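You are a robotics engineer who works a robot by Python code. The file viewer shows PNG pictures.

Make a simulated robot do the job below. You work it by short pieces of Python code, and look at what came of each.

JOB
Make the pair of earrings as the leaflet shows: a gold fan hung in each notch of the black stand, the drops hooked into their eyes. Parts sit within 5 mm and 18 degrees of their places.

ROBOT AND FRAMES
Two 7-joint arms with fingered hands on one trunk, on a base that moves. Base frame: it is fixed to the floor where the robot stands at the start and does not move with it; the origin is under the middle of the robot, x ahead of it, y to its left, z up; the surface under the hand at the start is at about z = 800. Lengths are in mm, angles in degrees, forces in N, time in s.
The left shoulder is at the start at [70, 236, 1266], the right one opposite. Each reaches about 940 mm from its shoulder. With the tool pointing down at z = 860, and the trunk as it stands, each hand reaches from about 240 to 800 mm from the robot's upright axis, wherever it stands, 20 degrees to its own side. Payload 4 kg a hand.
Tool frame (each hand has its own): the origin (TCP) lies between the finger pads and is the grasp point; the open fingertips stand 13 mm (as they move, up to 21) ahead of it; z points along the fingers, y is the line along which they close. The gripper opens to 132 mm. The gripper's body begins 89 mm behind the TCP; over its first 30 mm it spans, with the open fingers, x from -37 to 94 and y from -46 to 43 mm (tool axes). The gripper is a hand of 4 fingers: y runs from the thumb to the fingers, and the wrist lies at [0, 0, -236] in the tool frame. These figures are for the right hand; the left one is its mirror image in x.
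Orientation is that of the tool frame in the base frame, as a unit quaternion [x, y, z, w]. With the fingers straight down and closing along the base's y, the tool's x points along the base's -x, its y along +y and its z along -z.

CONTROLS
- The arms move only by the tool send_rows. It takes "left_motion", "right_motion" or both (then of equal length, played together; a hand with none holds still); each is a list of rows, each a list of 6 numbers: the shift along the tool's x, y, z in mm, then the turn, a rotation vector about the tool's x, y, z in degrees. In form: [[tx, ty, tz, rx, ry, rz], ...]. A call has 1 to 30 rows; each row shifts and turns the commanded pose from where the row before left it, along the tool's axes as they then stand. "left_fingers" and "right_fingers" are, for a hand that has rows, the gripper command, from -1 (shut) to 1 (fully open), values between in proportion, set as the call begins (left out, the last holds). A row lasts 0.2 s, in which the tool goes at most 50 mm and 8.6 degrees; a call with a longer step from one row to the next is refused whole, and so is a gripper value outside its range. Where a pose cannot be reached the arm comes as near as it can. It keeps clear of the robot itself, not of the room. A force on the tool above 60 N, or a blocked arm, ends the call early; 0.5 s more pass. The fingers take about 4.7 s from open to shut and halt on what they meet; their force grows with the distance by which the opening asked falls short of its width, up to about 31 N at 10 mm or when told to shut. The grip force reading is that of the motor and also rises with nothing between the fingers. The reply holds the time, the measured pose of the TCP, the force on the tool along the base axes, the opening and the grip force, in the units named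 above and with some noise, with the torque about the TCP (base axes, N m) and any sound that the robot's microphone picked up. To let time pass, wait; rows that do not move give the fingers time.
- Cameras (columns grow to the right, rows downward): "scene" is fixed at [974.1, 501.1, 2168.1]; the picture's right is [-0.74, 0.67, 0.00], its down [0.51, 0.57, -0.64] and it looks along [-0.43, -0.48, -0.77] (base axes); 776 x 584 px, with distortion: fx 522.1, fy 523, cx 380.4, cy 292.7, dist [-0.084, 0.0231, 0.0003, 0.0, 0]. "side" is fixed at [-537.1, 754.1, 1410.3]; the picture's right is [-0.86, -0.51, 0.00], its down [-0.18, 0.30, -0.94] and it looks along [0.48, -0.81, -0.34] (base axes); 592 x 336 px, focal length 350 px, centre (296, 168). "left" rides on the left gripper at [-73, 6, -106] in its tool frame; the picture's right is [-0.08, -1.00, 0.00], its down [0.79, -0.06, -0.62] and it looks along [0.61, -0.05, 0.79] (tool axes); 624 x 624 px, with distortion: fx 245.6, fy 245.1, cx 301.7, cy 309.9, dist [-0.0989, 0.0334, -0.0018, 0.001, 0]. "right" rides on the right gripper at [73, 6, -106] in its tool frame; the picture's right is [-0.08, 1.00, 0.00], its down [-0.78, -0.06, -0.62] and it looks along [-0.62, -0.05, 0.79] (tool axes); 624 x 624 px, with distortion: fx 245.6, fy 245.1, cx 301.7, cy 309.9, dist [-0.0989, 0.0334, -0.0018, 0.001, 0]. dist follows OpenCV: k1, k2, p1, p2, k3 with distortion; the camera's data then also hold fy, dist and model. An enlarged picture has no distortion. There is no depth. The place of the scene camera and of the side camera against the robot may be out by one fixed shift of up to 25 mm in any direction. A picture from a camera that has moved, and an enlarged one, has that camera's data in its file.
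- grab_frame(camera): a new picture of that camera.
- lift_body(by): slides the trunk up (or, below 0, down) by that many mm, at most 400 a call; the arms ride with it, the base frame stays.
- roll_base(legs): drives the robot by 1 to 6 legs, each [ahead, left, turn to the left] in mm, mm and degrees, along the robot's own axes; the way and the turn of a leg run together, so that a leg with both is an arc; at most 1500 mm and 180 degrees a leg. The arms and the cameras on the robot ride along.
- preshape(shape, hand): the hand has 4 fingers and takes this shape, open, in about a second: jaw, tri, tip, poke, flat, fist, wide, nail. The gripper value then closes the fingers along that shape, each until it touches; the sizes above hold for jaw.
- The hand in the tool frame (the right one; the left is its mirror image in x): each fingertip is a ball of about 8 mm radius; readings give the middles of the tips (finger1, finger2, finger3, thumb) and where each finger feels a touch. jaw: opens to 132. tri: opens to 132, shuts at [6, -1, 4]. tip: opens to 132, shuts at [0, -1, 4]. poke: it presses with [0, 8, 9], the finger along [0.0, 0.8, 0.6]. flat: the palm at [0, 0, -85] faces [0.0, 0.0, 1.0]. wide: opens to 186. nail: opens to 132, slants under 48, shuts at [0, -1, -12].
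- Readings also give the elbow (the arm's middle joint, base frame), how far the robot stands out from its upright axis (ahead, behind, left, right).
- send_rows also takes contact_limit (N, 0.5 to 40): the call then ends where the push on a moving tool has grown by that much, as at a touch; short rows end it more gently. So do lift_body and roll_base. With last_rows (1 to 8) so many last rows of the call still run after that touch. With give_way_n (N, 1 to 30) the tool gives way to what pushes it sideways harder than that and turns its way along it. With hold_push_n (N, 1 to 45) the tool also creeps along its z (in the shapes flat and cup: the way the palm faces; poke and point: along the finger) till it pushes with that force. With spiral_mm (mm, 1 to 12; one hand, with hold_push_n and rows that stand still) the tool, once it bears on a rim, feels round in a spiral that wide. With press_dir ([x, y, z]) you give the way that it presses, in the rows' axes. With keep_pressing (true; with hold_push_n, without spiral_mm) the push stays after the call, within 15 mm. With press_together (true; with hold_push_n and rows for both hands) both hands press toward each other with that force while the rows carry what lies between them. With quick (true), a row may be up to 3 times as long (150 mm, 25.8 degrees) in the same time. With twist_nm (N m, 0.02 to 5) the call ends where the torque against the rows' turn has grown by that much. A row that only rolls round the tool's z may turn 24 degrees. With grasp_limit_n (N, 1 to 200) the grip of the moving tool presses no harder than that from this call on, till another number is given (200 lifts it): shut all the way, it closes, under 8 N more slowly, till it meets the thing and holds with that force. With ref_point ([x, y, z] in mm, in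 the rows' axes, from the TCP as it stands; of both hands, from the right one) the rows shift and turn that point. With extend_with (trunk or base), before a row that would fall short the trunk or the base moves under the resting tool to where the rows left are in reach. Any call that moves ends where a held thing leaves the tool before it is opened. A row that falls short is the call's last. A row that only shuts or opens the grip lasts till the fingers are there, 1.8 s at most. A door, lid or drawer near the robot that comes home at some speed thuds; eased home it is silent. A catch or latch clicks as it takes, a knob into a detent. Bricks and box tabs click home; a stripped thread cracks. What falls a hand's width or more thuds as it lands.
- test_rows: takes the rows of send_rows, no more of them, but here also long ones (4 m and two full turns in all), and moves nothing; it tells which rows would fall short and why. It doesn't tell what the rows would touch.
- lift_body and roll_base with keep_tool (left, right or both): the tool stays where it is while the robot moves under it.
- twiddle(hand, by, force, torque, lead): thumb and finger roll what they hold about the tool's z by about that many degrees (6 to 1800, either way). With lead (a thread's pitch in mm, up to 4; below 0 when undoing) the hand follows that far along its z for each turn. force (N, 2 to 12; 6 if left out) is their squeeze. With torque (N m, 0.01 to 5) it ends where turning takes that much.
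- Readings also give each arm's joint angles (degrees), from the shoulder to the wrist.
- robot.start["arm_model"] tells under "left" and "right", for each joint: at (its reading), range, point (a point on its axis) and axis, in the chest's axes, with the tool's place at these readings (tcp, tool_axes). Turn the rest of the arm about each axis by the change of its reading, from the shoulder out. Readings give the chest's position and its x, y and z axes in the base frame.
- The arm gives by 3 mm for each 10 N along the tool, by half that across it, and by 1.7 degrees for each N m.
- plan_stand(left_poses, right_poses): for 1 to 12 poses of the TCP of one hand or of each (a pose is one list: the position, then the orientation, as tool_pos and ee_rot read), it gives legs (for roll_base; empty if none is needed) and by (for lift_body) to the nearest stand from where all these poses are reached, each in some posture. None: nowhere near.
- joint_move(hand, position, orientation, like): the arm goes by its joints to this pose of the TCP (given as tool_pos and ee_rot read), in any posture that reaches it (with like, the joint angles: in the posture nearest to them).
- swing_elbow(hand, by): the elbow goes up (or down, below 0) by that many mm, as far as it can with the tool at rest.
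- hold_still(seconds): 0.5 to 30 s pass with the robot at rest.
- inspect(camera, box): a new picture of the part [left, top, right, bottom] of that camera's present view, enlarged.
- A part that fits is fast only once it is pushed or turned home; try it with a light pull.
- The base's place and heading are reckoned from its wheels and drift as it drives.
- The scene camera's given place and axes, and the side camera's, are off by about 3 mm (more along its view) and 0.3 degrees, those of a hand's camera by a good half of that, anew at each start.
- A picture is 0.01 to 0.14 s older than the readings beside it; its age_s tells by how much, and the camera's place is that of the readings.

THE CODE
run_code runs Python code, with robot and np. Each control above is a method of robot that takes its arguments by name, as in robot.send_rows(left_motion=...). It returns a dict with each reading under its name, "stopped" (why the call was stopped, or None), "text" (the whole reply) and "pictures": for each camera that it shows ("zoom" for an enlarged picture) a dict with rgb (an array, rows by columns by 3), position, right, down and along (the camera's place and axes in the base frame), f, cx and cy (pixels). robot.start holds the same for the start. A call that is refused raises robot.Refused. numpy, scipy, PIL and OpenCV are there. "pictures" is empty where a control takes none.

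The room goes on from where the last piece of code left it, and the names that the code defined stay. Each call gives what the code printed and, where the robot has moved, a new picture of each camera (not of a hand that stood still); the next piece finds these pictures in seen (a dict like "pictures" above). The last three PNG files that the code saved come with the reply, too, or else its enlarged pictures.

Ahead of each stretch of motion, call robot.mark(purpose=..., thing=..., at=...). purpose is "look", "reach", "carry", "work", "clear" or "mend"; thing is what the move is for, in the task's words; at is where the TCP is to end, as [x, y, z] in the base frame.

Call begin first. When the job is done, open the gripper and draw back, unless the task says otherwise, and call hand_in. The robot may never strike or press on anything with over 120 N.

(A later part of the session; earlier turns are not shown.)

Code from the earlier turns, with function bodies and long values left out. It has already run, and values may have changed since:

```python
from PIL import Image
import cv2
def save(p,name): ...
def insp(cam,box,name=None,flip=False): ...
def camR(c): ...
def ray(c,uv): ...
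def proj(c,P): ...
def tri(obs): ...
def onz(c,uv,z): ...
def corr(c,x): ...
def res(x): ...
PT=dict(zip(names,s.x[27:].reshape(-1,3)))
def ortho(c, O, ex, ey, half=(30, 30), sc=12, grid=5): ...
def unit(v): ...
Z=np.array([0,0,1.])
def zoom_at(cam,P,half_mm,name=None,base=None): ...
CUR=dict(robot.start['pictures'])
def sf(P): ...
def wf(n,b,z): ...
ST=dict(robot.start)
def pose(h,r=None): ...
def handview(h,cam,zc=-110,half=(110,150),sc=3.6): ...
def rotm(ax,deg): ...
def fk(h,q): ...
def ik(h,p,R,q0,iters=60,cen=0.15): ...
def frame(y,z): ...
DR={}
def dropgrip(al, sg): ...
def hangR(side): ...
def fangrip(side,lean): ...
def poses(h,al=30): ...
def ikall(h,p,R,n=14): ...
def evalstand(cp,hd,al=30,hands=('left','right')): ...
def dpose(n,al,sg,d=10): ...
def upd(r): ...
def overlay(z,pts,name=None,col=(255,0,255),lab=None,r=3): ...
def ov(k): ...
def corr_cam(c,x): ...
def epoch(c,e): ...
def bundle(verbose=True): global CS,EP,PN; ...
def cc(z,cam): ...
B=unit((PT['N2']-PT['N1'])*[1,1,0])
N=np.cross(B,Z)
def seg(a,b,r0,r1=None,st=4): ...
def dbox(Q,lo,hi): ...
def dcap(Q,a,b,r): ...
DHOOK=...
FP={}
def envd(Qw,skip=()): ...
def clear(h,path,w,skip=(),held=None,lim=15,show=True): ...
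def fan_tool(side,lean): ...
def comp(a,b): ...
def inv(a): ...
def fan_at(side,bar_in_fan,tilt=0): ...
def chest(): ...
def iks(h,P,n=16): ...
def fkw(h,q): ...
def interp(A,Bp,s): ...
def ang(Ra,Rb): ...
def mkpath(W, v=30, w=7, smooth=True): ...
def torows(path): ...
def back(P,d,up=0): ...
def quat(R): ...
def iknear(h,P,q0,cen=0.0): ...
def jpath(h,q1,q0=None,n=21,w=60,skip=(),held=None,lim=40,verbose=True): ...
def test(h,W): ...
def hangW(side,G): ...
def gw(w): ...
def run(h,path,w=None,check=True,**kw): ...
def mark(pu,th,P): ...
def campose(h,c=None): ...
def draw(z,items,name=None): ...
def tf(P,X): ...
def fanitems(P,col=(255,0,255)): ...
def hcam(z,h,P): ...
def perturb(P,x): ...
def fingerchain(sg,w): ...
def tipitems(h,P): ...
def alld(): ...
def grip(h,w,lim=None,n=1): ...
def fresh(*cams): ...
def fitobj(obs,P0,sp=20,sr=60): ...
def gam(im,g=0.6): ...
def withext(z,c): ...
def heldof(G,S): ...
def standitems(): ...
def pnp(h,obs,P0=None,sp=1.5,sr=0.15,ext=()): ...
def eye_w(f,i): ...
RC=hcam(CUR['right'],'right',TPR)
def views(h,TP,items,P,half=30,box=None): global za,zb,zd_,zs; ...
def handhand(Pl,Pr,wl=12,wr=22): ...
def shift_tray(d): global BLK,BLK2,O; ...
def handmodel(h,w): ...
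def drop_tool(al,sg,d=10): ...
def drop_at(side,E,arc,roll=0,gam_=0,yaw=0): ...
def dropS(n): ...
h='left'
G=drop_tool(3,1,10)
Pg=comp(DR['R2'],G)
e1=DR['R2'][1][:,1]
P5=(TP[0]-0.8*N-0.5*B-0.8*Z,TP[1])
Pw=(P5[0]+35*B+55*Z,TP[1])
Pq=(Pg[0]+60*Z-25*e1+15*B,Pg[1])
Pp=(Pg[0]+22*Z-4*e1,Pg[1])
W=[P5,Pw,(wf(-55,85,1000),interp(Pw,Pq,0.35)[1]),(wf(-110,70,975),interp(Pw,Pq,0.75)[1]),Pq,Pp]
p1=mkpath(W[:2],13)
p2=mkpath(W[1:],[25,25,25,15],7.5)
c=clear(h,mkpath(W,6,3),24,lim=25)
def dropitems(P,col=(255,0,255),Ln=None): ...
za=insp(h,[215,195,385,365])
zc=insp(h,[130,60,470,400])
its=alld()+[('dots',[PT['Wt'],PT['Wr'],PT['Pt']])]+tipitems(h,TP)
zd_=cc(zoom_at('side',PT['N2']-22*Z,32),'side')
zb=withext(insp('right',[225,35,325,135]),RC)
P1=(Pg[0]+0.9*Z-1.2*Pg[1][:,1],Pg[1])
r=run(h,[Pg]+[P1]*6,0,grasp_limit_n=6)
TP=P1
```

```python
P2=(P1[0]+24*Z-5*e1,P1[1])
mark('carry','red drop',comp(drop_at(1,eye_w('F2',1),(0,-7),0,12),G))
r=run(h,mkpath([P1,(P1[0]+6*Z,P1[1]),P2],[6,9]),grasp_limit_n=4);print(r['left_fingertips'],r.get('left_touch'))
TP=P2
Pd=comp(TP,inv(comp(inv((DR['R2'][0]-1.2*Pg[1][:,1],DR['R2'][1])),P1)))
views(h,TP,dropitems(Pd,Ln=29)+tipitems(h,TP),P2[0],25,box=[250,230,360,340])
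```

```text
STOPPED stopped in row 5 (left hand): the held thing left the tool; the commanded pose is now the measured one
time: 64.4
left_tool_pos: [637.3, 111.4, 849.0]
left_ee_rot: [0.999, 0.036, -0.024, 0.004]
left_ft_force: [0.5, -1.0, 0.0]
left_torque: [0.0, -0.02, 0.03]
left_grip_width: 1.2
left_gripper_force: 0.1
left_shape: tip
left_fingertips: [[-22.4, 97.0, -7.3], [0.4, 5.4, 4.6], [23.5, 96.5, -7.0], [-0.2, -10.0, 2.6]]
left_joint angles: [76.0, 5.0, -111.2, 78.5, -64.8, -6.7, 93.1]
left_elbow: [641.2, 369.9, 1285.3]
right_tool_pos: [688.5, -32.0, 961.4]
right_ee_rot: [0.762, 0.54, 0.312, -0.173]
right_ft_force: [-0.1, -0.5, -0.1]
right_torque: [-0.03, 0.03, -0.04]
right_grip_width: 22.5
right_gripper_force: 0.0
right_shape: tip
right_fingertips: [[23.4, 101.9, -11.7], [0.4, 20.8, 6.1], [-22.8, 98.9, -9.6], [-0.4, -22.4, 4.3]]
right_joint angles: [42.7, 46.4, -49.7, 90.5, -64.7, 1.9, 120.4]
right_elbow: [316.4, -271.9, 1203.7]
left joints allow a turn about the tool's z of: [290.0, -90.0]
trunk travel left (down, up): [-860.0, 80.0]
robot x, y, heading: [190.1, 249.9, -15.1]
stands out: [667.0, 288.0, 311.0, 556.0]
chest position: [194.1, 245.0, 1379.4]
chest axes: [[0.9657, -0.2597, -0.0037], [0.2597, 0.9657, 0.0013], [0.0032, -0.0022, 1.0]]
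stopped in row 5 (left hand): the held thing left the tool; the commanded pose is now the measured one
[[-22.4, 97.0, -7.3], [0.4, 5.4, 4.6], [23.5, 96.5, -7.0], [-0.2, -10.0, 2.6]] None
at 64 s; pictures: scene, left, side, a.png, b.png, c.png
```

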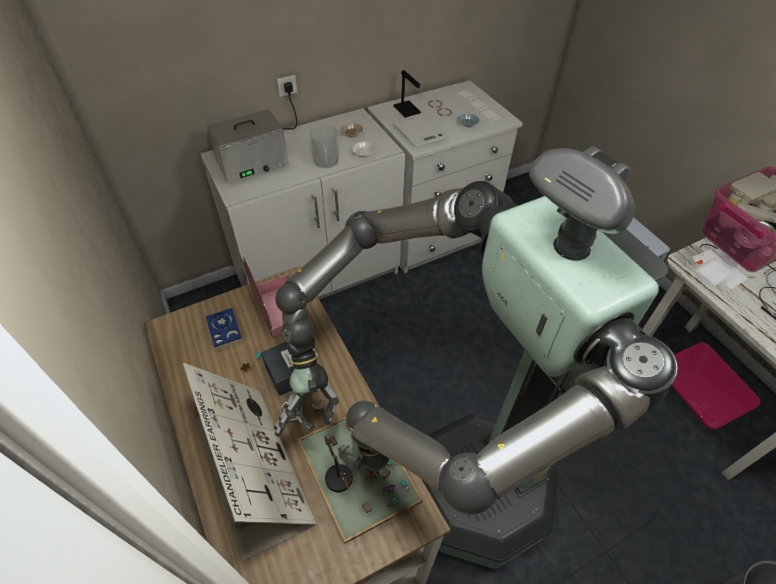

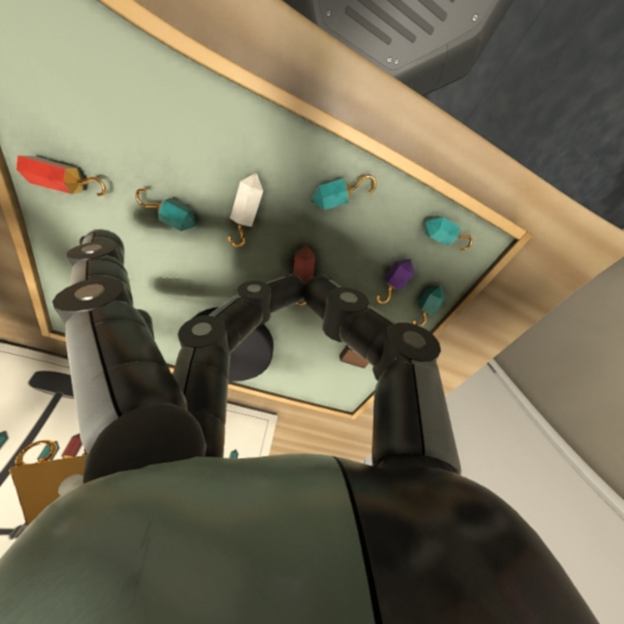

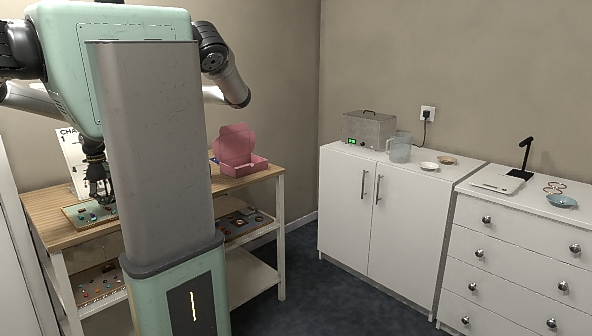

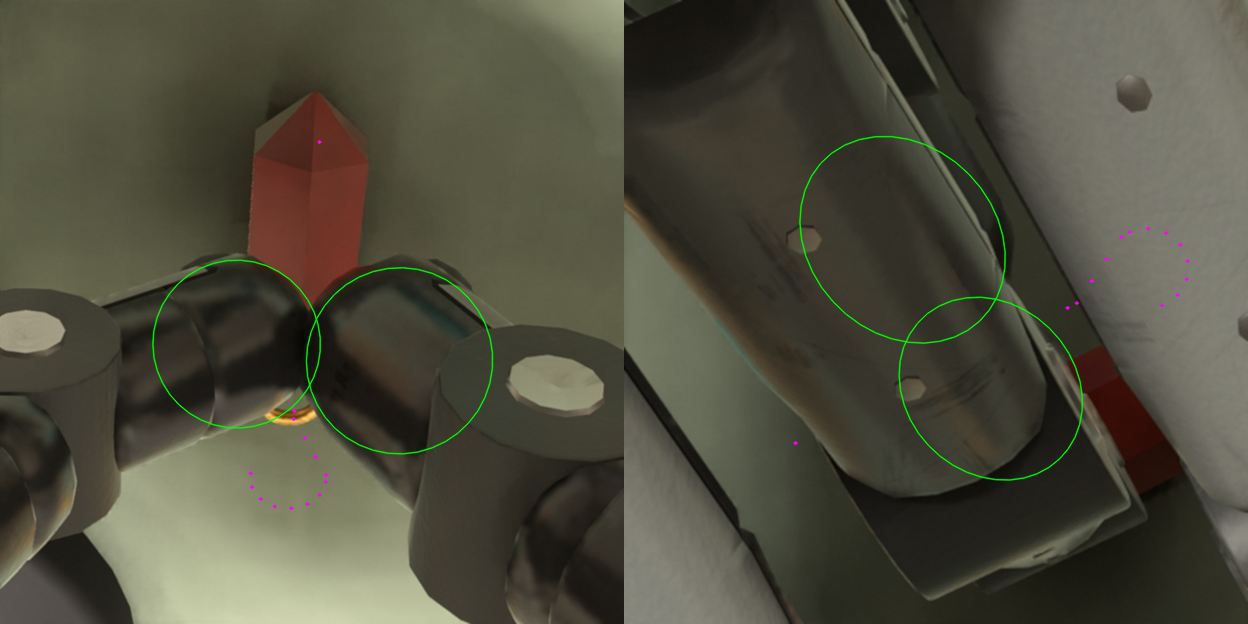

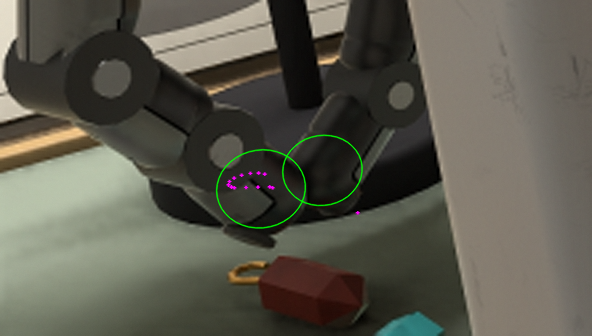

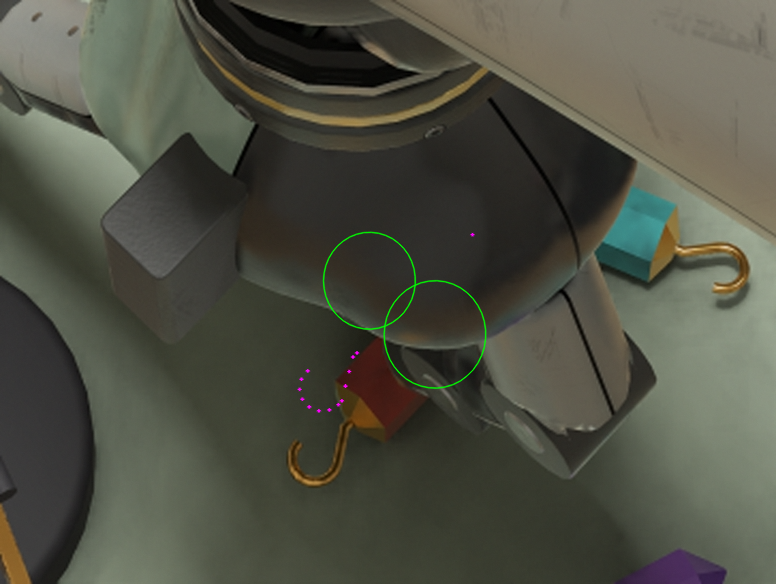

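```python
TP=(P2[0]-1.5*Z,P2[1]);clear(h,[TP],132,lim=25)
mark('mend','red drop',Pg)
r=upd(robot.preshape(shape='nail',hand=h));print(r['left_fingertips'],r['left_grip_width'],r['time'])
r=grip(h,24,n=1)
if r['left_grip_width']>30: r=grip(h,24,n=1)
fresh('left')
Image.fromarray(gam(ortho(hcam(CUR[h],h,TP),tf(TP,[-9,0,-35]),-TP[1][:,1],TP[1][:,2],(80,55),7,10))).save('a.png')
zd_=cc(zoom_at('side',TP[0]+10*Z,35),'side');Image.fromarray(gam(draw(zd_,tipitems(h,TP)))).save('b.png')
```

```text
clear: thumb-P 14.1@0, nail-P 14.6@0, nail-T4 16.2@0, thumb-T4 18.6@0, block-F2 19.7@0, nail-T1 20.0@0, block-bar 20.7@0, nail-T3 22.2@0, finger-T1 22.5@0, nail-floor 23.3@0, thumb-T3 25.0@0
[[-22.9, 102.0, -12.2], [-0.8, 70.8, 7.1], [23.7, 103.3, -12.0], [0.3, -69.6, 6.2]] 131.7 65.3
time: 68.8
left_tool_pos: [637.7, 112.2, 848.9]
left_ee_rot: [0.999, 0.037, -0.026, 0.002]
left_ft_force: [0.0, -0.3, 0.3]
left_mean force: [0.09, 0.01, 0.01]
left_torque: [-0.01, -0.02, 0.03]
left_grip_width: 25.3
left_gripper_force: 0.0
left_shape: nail
left_fingertips: [[-22.9, 102.0, -12.2], [-0.3, 19.4, -10.7], [23.7, 103.3, -12.0], [0.0, -22.5, -12.0]]
left_joint angles: [76.0, 5.1, -111.2, 78.5, -64.8, -6.7, 93.1]
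left_elbow: [641.2, 373.6, 1284.5]
left joints allow a turn about the tool's z of: [290.0, -90.0]
at 69 s; pictures: scene, left, side, a.png, b.png
```

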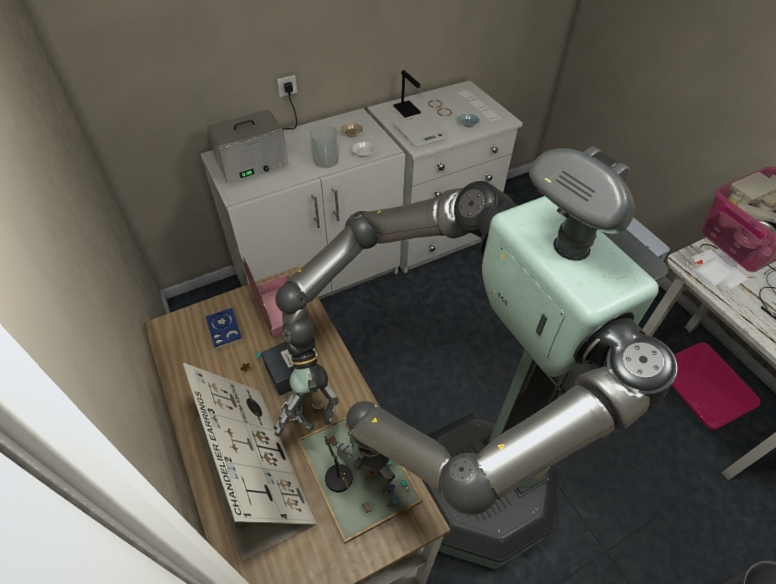

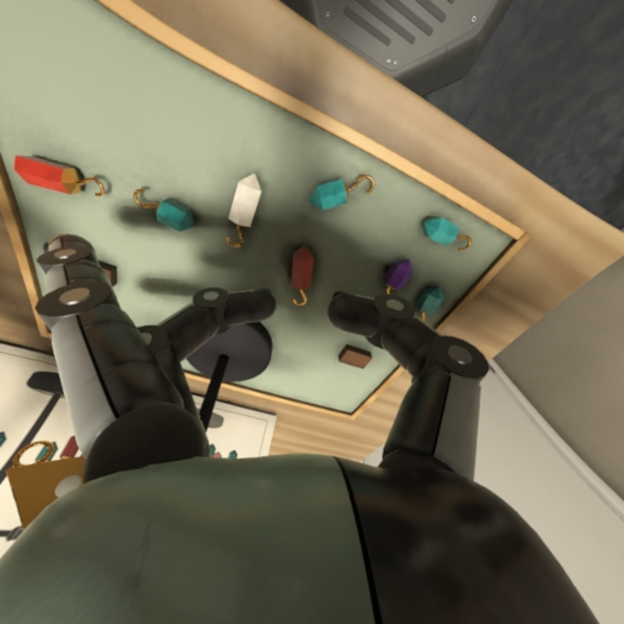

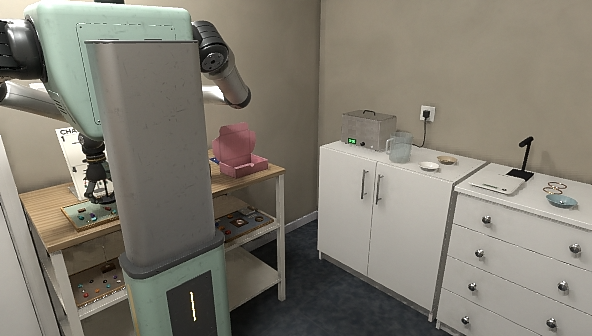

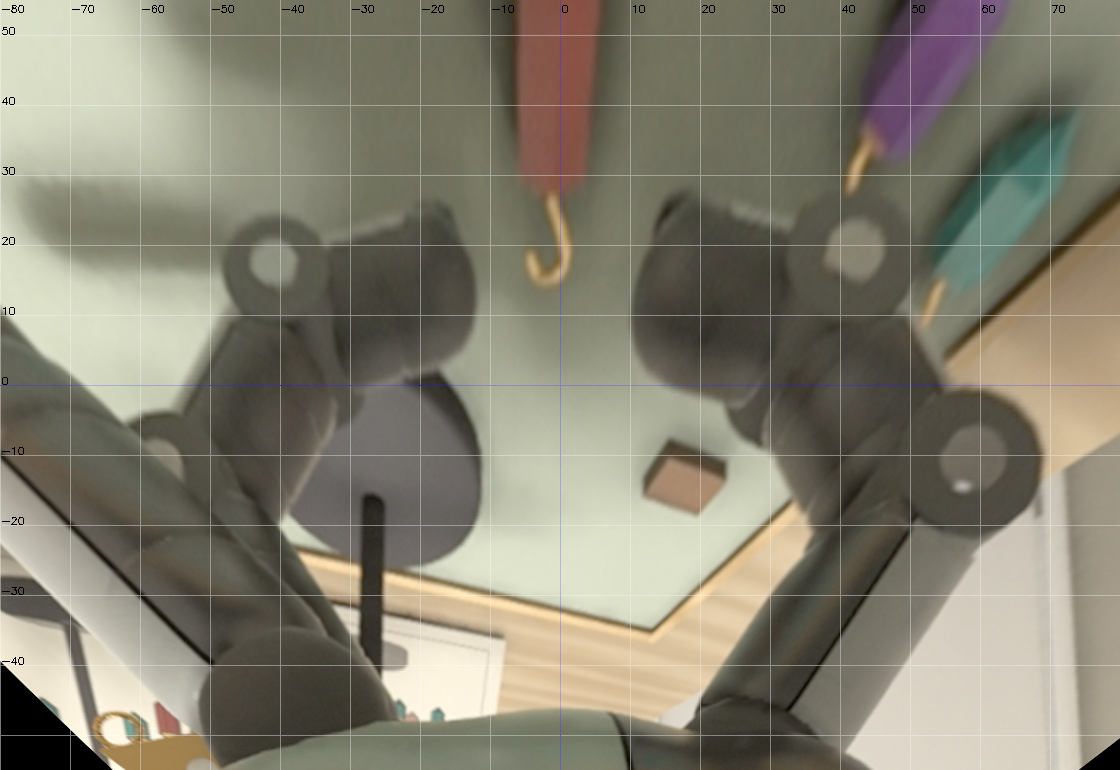

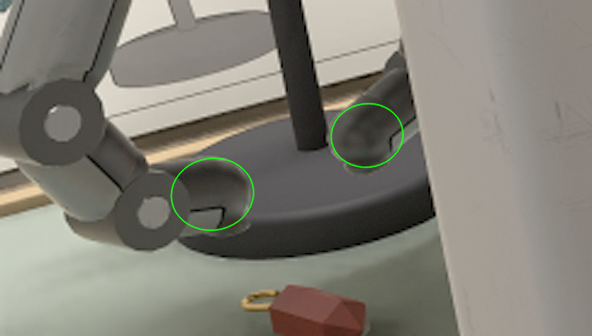

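```python
SHAPE={'left':'nail','right':'tip'}
_hm2=handmodel
def handmodel(h,w):
    P=_hm2(h,w)
    if SHAPE[h]=='nail' and w<48:
        for nm,sg,r,t,j2,j1 in(('finger',1,8.2,[0,w/2+7.2,-10.8],[0,w/2+28.8,-17],[0,w*.4+47,-45.5]),('thumb',-1,8.9,[0,-w/2-9.6,-12],[0,-w/2-29.8,-16.3],[0,-w*.4-48.5,-45.3])):
            P[nm]=np.vstack([seg(t,j2,r,r+.7,2),seg(j2,j1,r+.7,r+1.5,3),seg(j1,[0,sg*28,-88],r+1.5)])
        P['nail']=np.vstack([seg([-5,w/2+2.2,-3],[5,w/2+2.2,-3],0.6,st=2.5),seg([-5.6,-w/2-3.7,-2.6],[5.6,-w/2-3.7,-2.6],0.6,st=2.5)])
    return P
def nail_tool(al,sg,d=10,roll=0):
    R=dropgrip(al,sg)@rotm([1,0,0],-roll);a=np.radians(al);hz=-2.1*np.cos(a)+5.5*abs(np.sin(a))
    p=np.array([0,-d,0])-R@[0,-1.2,-11.4];p[2]=hz-6.9
    return p,R
za=insp(h,[215,195,385,365]);zc=insp(h,[130,60,470,400])
its=alld()+[('dots',[PT['Wt'],PT['Wr'],PT['Pt']])]+tipitems(h,TP)
Image.fromarray(np.hstack([draw(hcam(za,h,TP),its),draw(hcam(zc,h,TP),its)])).save('a.png')
y1=zoom_at('side',tf(TP,ST['left_fingertips'][3]),10);y2=zoom_at('scene',tf(TP,ST['left_fingertips'][3]),10)
Image.fromarray(gam(cv2.resize(y1['rgb'],None,fx=2,fy=2),0.5)).save('b.png')
Pg=comp(DR['R2'],nail_tool(0,1,10,0.5));clear(h,[Pg],25,lim=20);
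```

```text
clear: nail-floor 0.2@0, finger-floor 1.1@0, thumb-floor 1.2@0, spare-floor 2.4@0, thumb-R2 5.2@0, finger-R2 5.8@0, thumb-P 6.0@0, nail-R2 8.7@0, finger-W 9.1@0, nail-table 10.5@0, finger-table 11.4@0, thumb-table 11.5@0, spare-T1 11.8@0, spare-R1 12.5@0, spare-table 12.7@0, spare-blocks 14.0@0, spare-sbase 18.9@0
at 69 s; pictures: a.png, b.png
```

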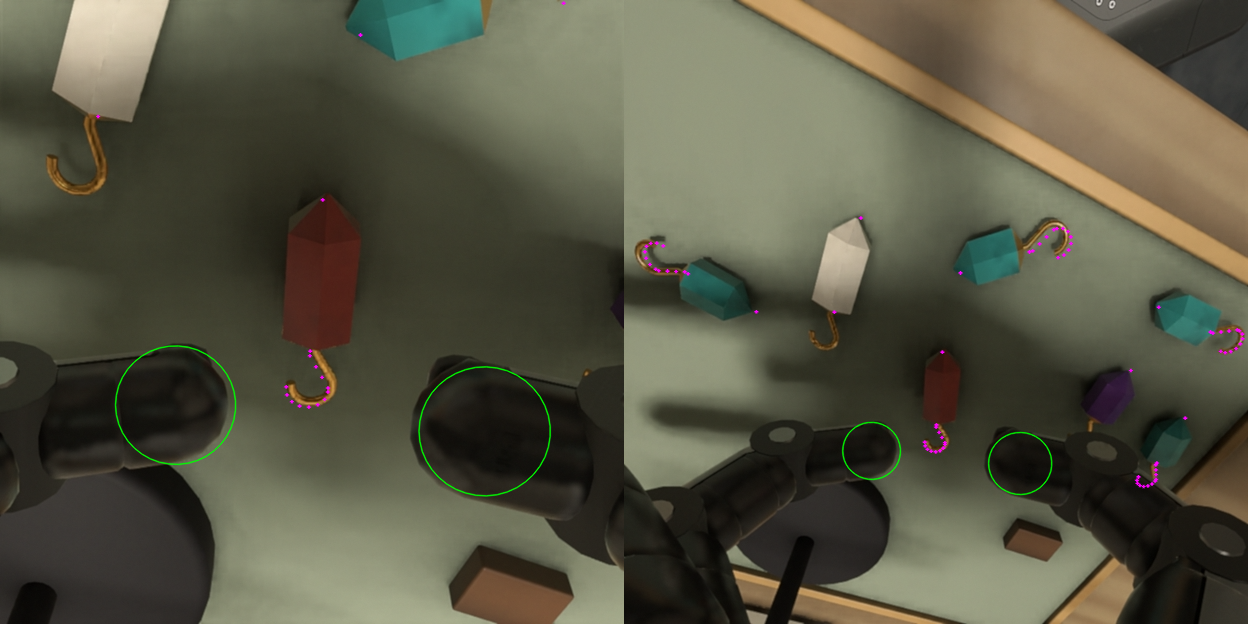

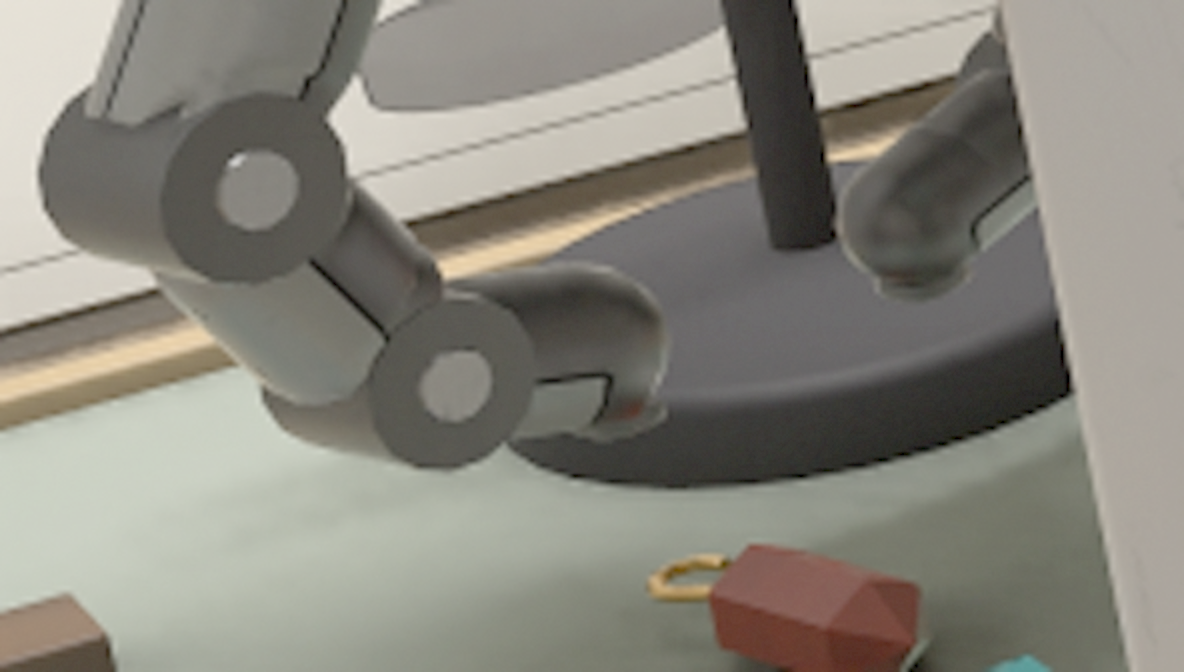

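```python
def setdrop(n,c,tip,arc):
    t=onz(c,tip,818.6);a=onz(c,arc,818.6);e1=unit(a-t);Ln=29 if n[0]=='R' else 21.5
    p=((t+Ln*e1)+(a-8.7*e1))/2;print(n,'moved',sf(p)-sf(DR[n][0]),'turn %.1f'%np.degrees(np.cross(DR[n][1][:,1],e1)[2]),'len',np.linalg.norm(a-t)-Ln)
    DR[n]=(p,np.column_stack([np.cross(e1,Z),e1,Z]));PT[n+'r']=p;PT[n+'t']=p-Ln*e1
TP=pnp(h,[(za,PT['Wr'],(91,117)),(zc,PT['Wt'],(232,217)),(zc,PT['Pt'],(505,371)),(zc,PT['T4t'],(560,418)),(zc,PT['T1t'],(126,311))],(TP[0],pose(h)[1]))
setdrop('R2',hcam(za,h,TP),(327,194),(311,383))
def nail_tool(al,sg,d=10,roll=0):
    R=dropgrip(al,sg)@rotm([1,0,0],-roll);a=np.radians(al);hz=-2.1*np.cos(a)+5.5*abs(np.sin(a))
    p=np.array([0,-d,0])-R@[0,-0.9,-11.4];p[2]=hz-6.9
    return p,R
G=nail_tool(0,1,12,0.5);Pg=comp(DR['R2'],G)
mark('mend','red drop',Pg)
r=run(h,mkpath([TP,(Pg[0]+12*Z,Pg[1]),(Pg[0]+4*Z,Pg[1]),Pg],[10,6,3],3));print(r['left_fingertips'],r.get('left_touch'))
TP=Pg
views(h,TP,dropitems(DR['R2'],Ln=29)+tipitems(h,TP),Pg[0]+8*Z,25,box=[250,245,360,355])
```

```text
pnp left dNBZ [-0.23  0.94 -0.97] [ 0.03 -0.01 -0.16] res [-0.2 -0.5  0.7 -0.   0.   0.  -0.5  1.   0.2 -0. ] sd [0.22 0.22 0.51]
R2 moved [-2.13  0.97  0.  ] turn 0.1 len 7.749737097797222
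left t 70.4 at [-84.83  26.77 810.9 ] err [0.59 0.8  1.3 ] 0.22 deg w 25.4 gf 0.0 F [-0.5, 0.6, 0.0] q [72.2, 3.5, -113.6, 74.6, -60.9, -11.0, 91.2]
[[-22.9, 102.0, -12.2], [-0.3, 19.4, -10.7], [23.7, 103.3, -12.0], [0.0, -22.5, -12.0]] None
at 70 s; pictures: scene, left, side, a.png, b.png, c.png
```

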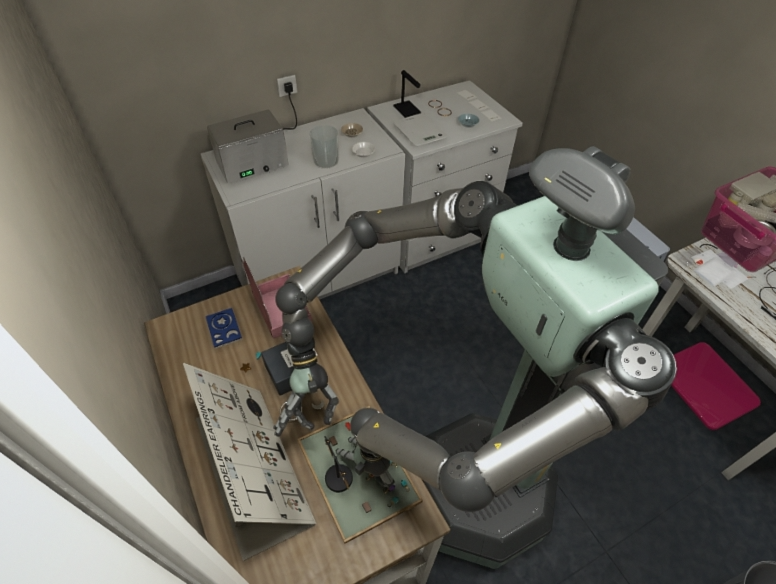

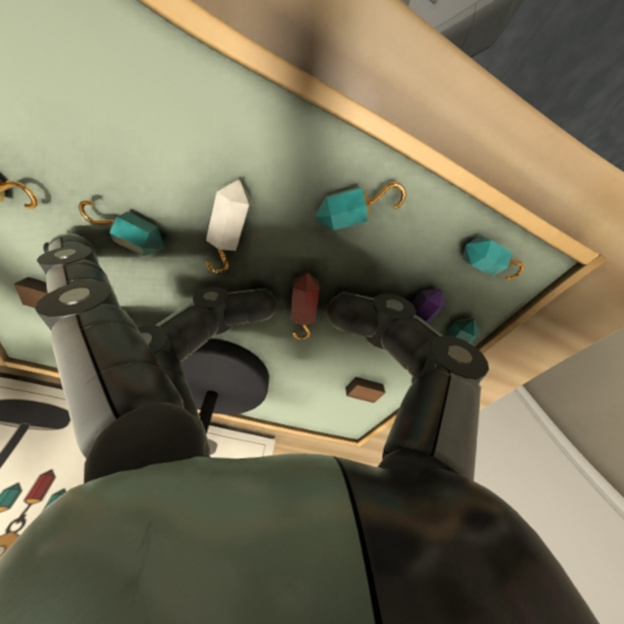

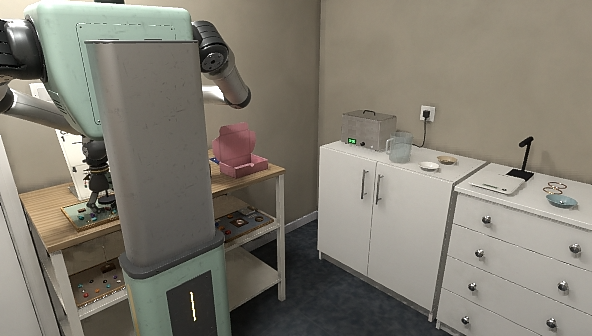

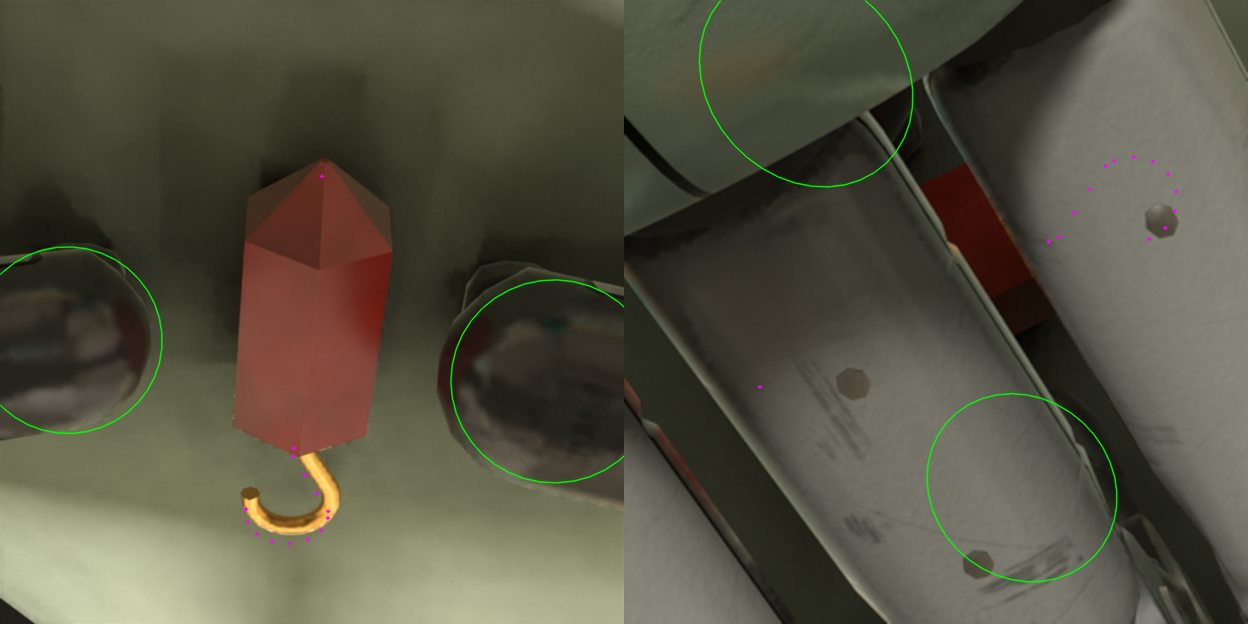

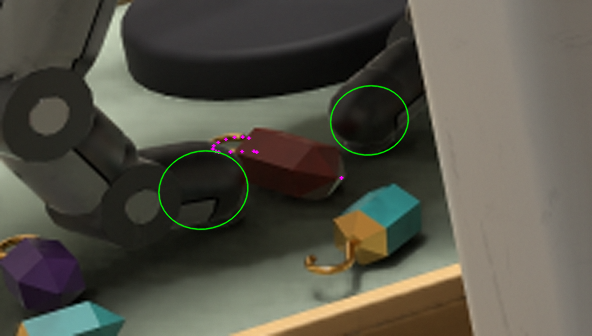

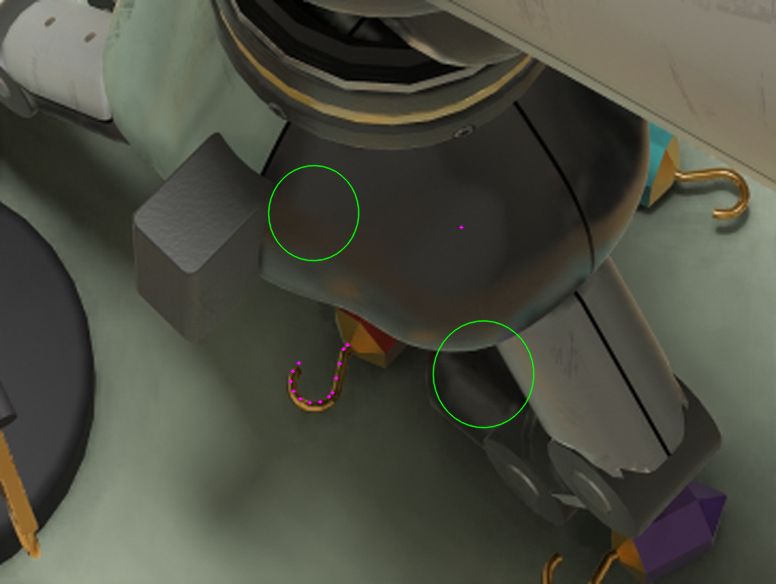

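```python
def show(h,r): print(r['time'],sf(pose(h)[0]),'w',r[h+'_grip_width'],'gf',r[h+'_gripper_force'],'F',r[h+'_ft_force'],r.get(h+'_mean force'),'\n  tips',r[h+'_fingertips'],'touch',r.get(h+'_touch'),'\n  ',[l for l in r['text'].split('\n') if not l.startswith(('left','right','chest','stands','trunk','robot','time'))])
r=upd(robot.send_rows(left_motion=[[0,-1.2,0.8,0,0,0],[0]*6,[0]*6],hold_push_n=3));show(h,r)
r=upd(robot.send_rows(left_motion=[[0]*6]*4,left_fingers=-1,grasp_limit_n=5,hold_push_n=3));show(h,r)
TP=(Pg[0]-1.0*Pg[1][:,1],Pg[1])
views(h,TP,dropitems(DR['R2'],Ln=29)+tipitems(h,TP),Pg[0]+8*Z,25,box=[250,245,360,355])
```

```text
71.1 [-85.83  28.57 808.2 ] w 25.9 gf 0.0 F [-0.4, 2.0, 4.9] [-0.13, 0.46, 3.39] 
  tips [[-22.9, 102.0, -12.2], [-0.3, 19.4, -10.7], [23.7, 103.3, -12.0], [0.9, -22.5, -13.4]] touch [None, [-0.3, 16.4, -3.3], None, [0.4, -22.0, -3.9]] 
   []
73.1 [-84.37  25.44 810.4 ] w 8.4 gf 4.9 F [-0.9, -2.2, 5.3] [0.24, -0.92, 3.14] 
  tips [[-23.2, 96.0, -5.4], [0.0, 10.7, -11.6], [23.8, 94.8, -5.8], [0.2, -16.1, -13.4]] touch [[-23.5, 95.2, 0.8], [-0.5, 3.9, -8.7], [23.3, 94.7, -0.4], [0.0, -8.6, -8.2]] 
   []
at 73 s; pictures: scene, left, side, a.png, b.png, c.png
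```

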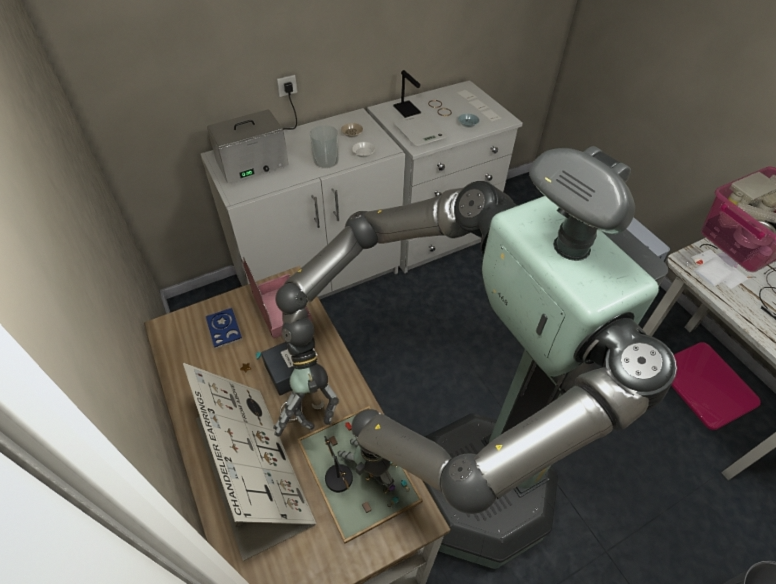

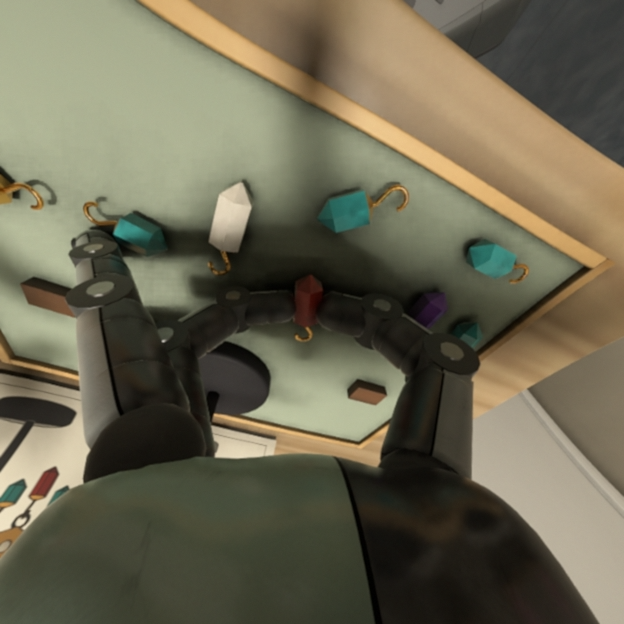

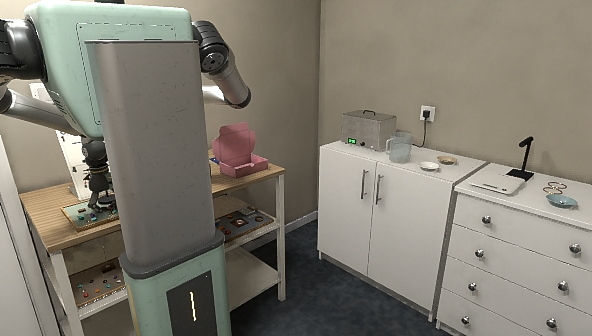

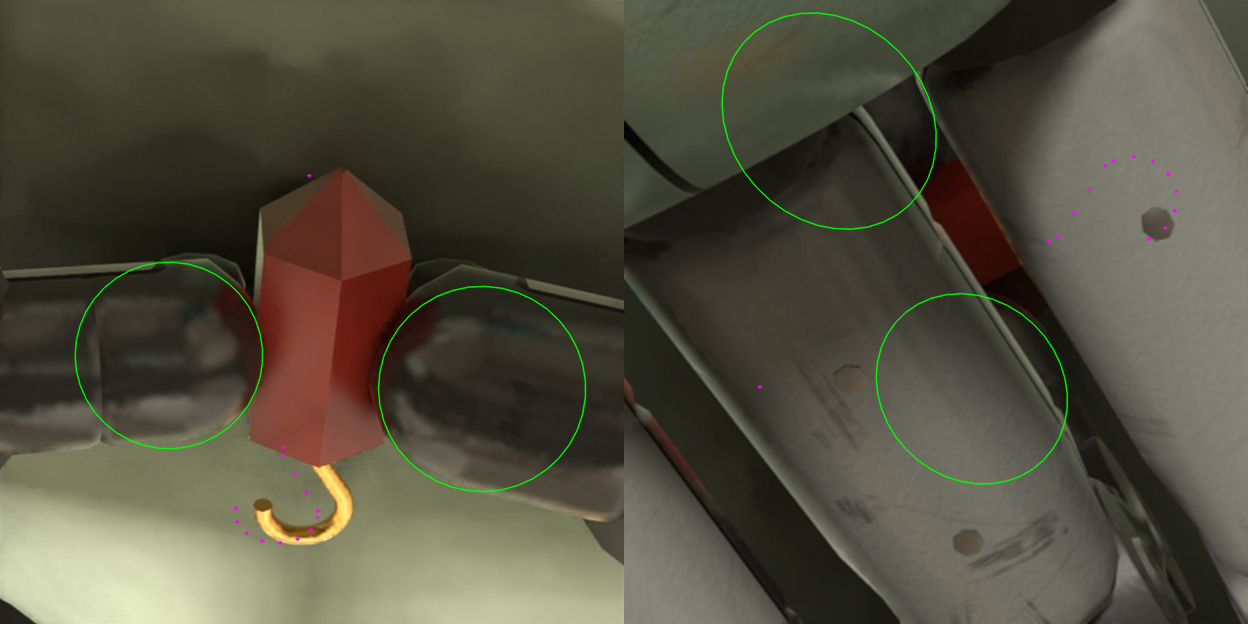

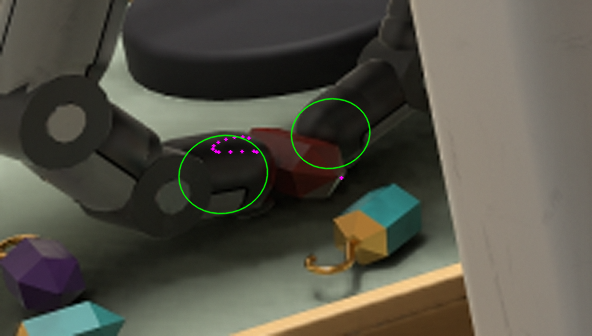

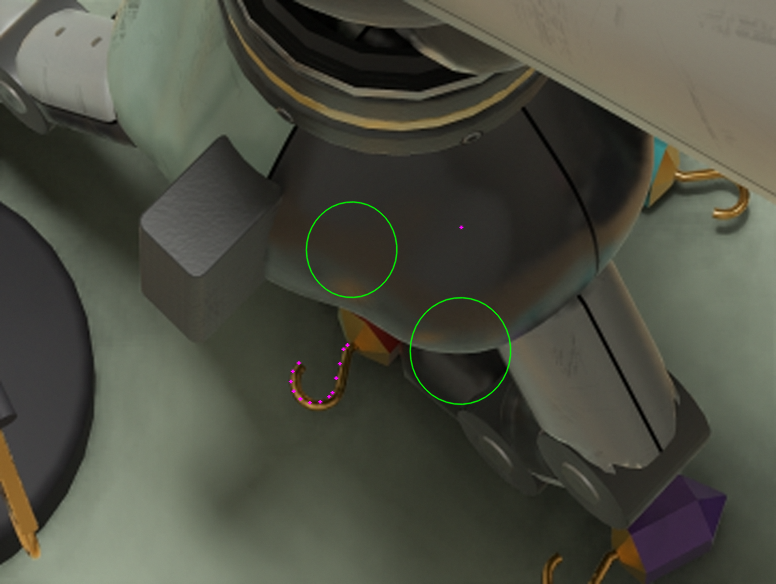

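```python
TP=(Pg[0]+0.7*Pg[1][:,1],Pg[1]);P2=(TP[0]+22*Z-2*e1,TP[1])
mark('carry','red drop',comp(drop_at(1,eye_w('F2',1),(0,-7),0,15),G))
r=run(h,[TP,(TP[0]+8*Z,TP[1]),(TP[0]+16*Z-e1,TP[1]),P2]);show(h,r)
TP=P2;Pd=comp(TP,inv(G))
views(h,TP,dropitems(Pd,Ln=29)+tipitems(h,TP),TP[0]+8*Z,25,box=[250,245,360,355])
```

```text
left t 74.2 at [-86.38  26.77 830.7 ] err [ 0.7   2.11 -0.91] 0.43 deg w 8.4 gf 4.9 F [-0.5, -0.3, 0.3] q [73.9, 4.8, -111.9, 78.4, -63.1, -11.4, 93.2]
74.2 [-86.38  26.77 830.7 ] w 8.4 gf 4.9 F [-0.5, -0.3, 0.3] None 
  tips [[-23.3, 91.6, -3.6], [0.0, 10.7, -11.6], [22.8, 90.2, -1.9], [0.2, -16.1, -13.4]] touch [None, [-0.1, 4.2, -8.7], None, [0.5, -9.2, -9.4]] 
   []
at 74 s; pictures: scene, left, side, a.png, b.png, c.png
```

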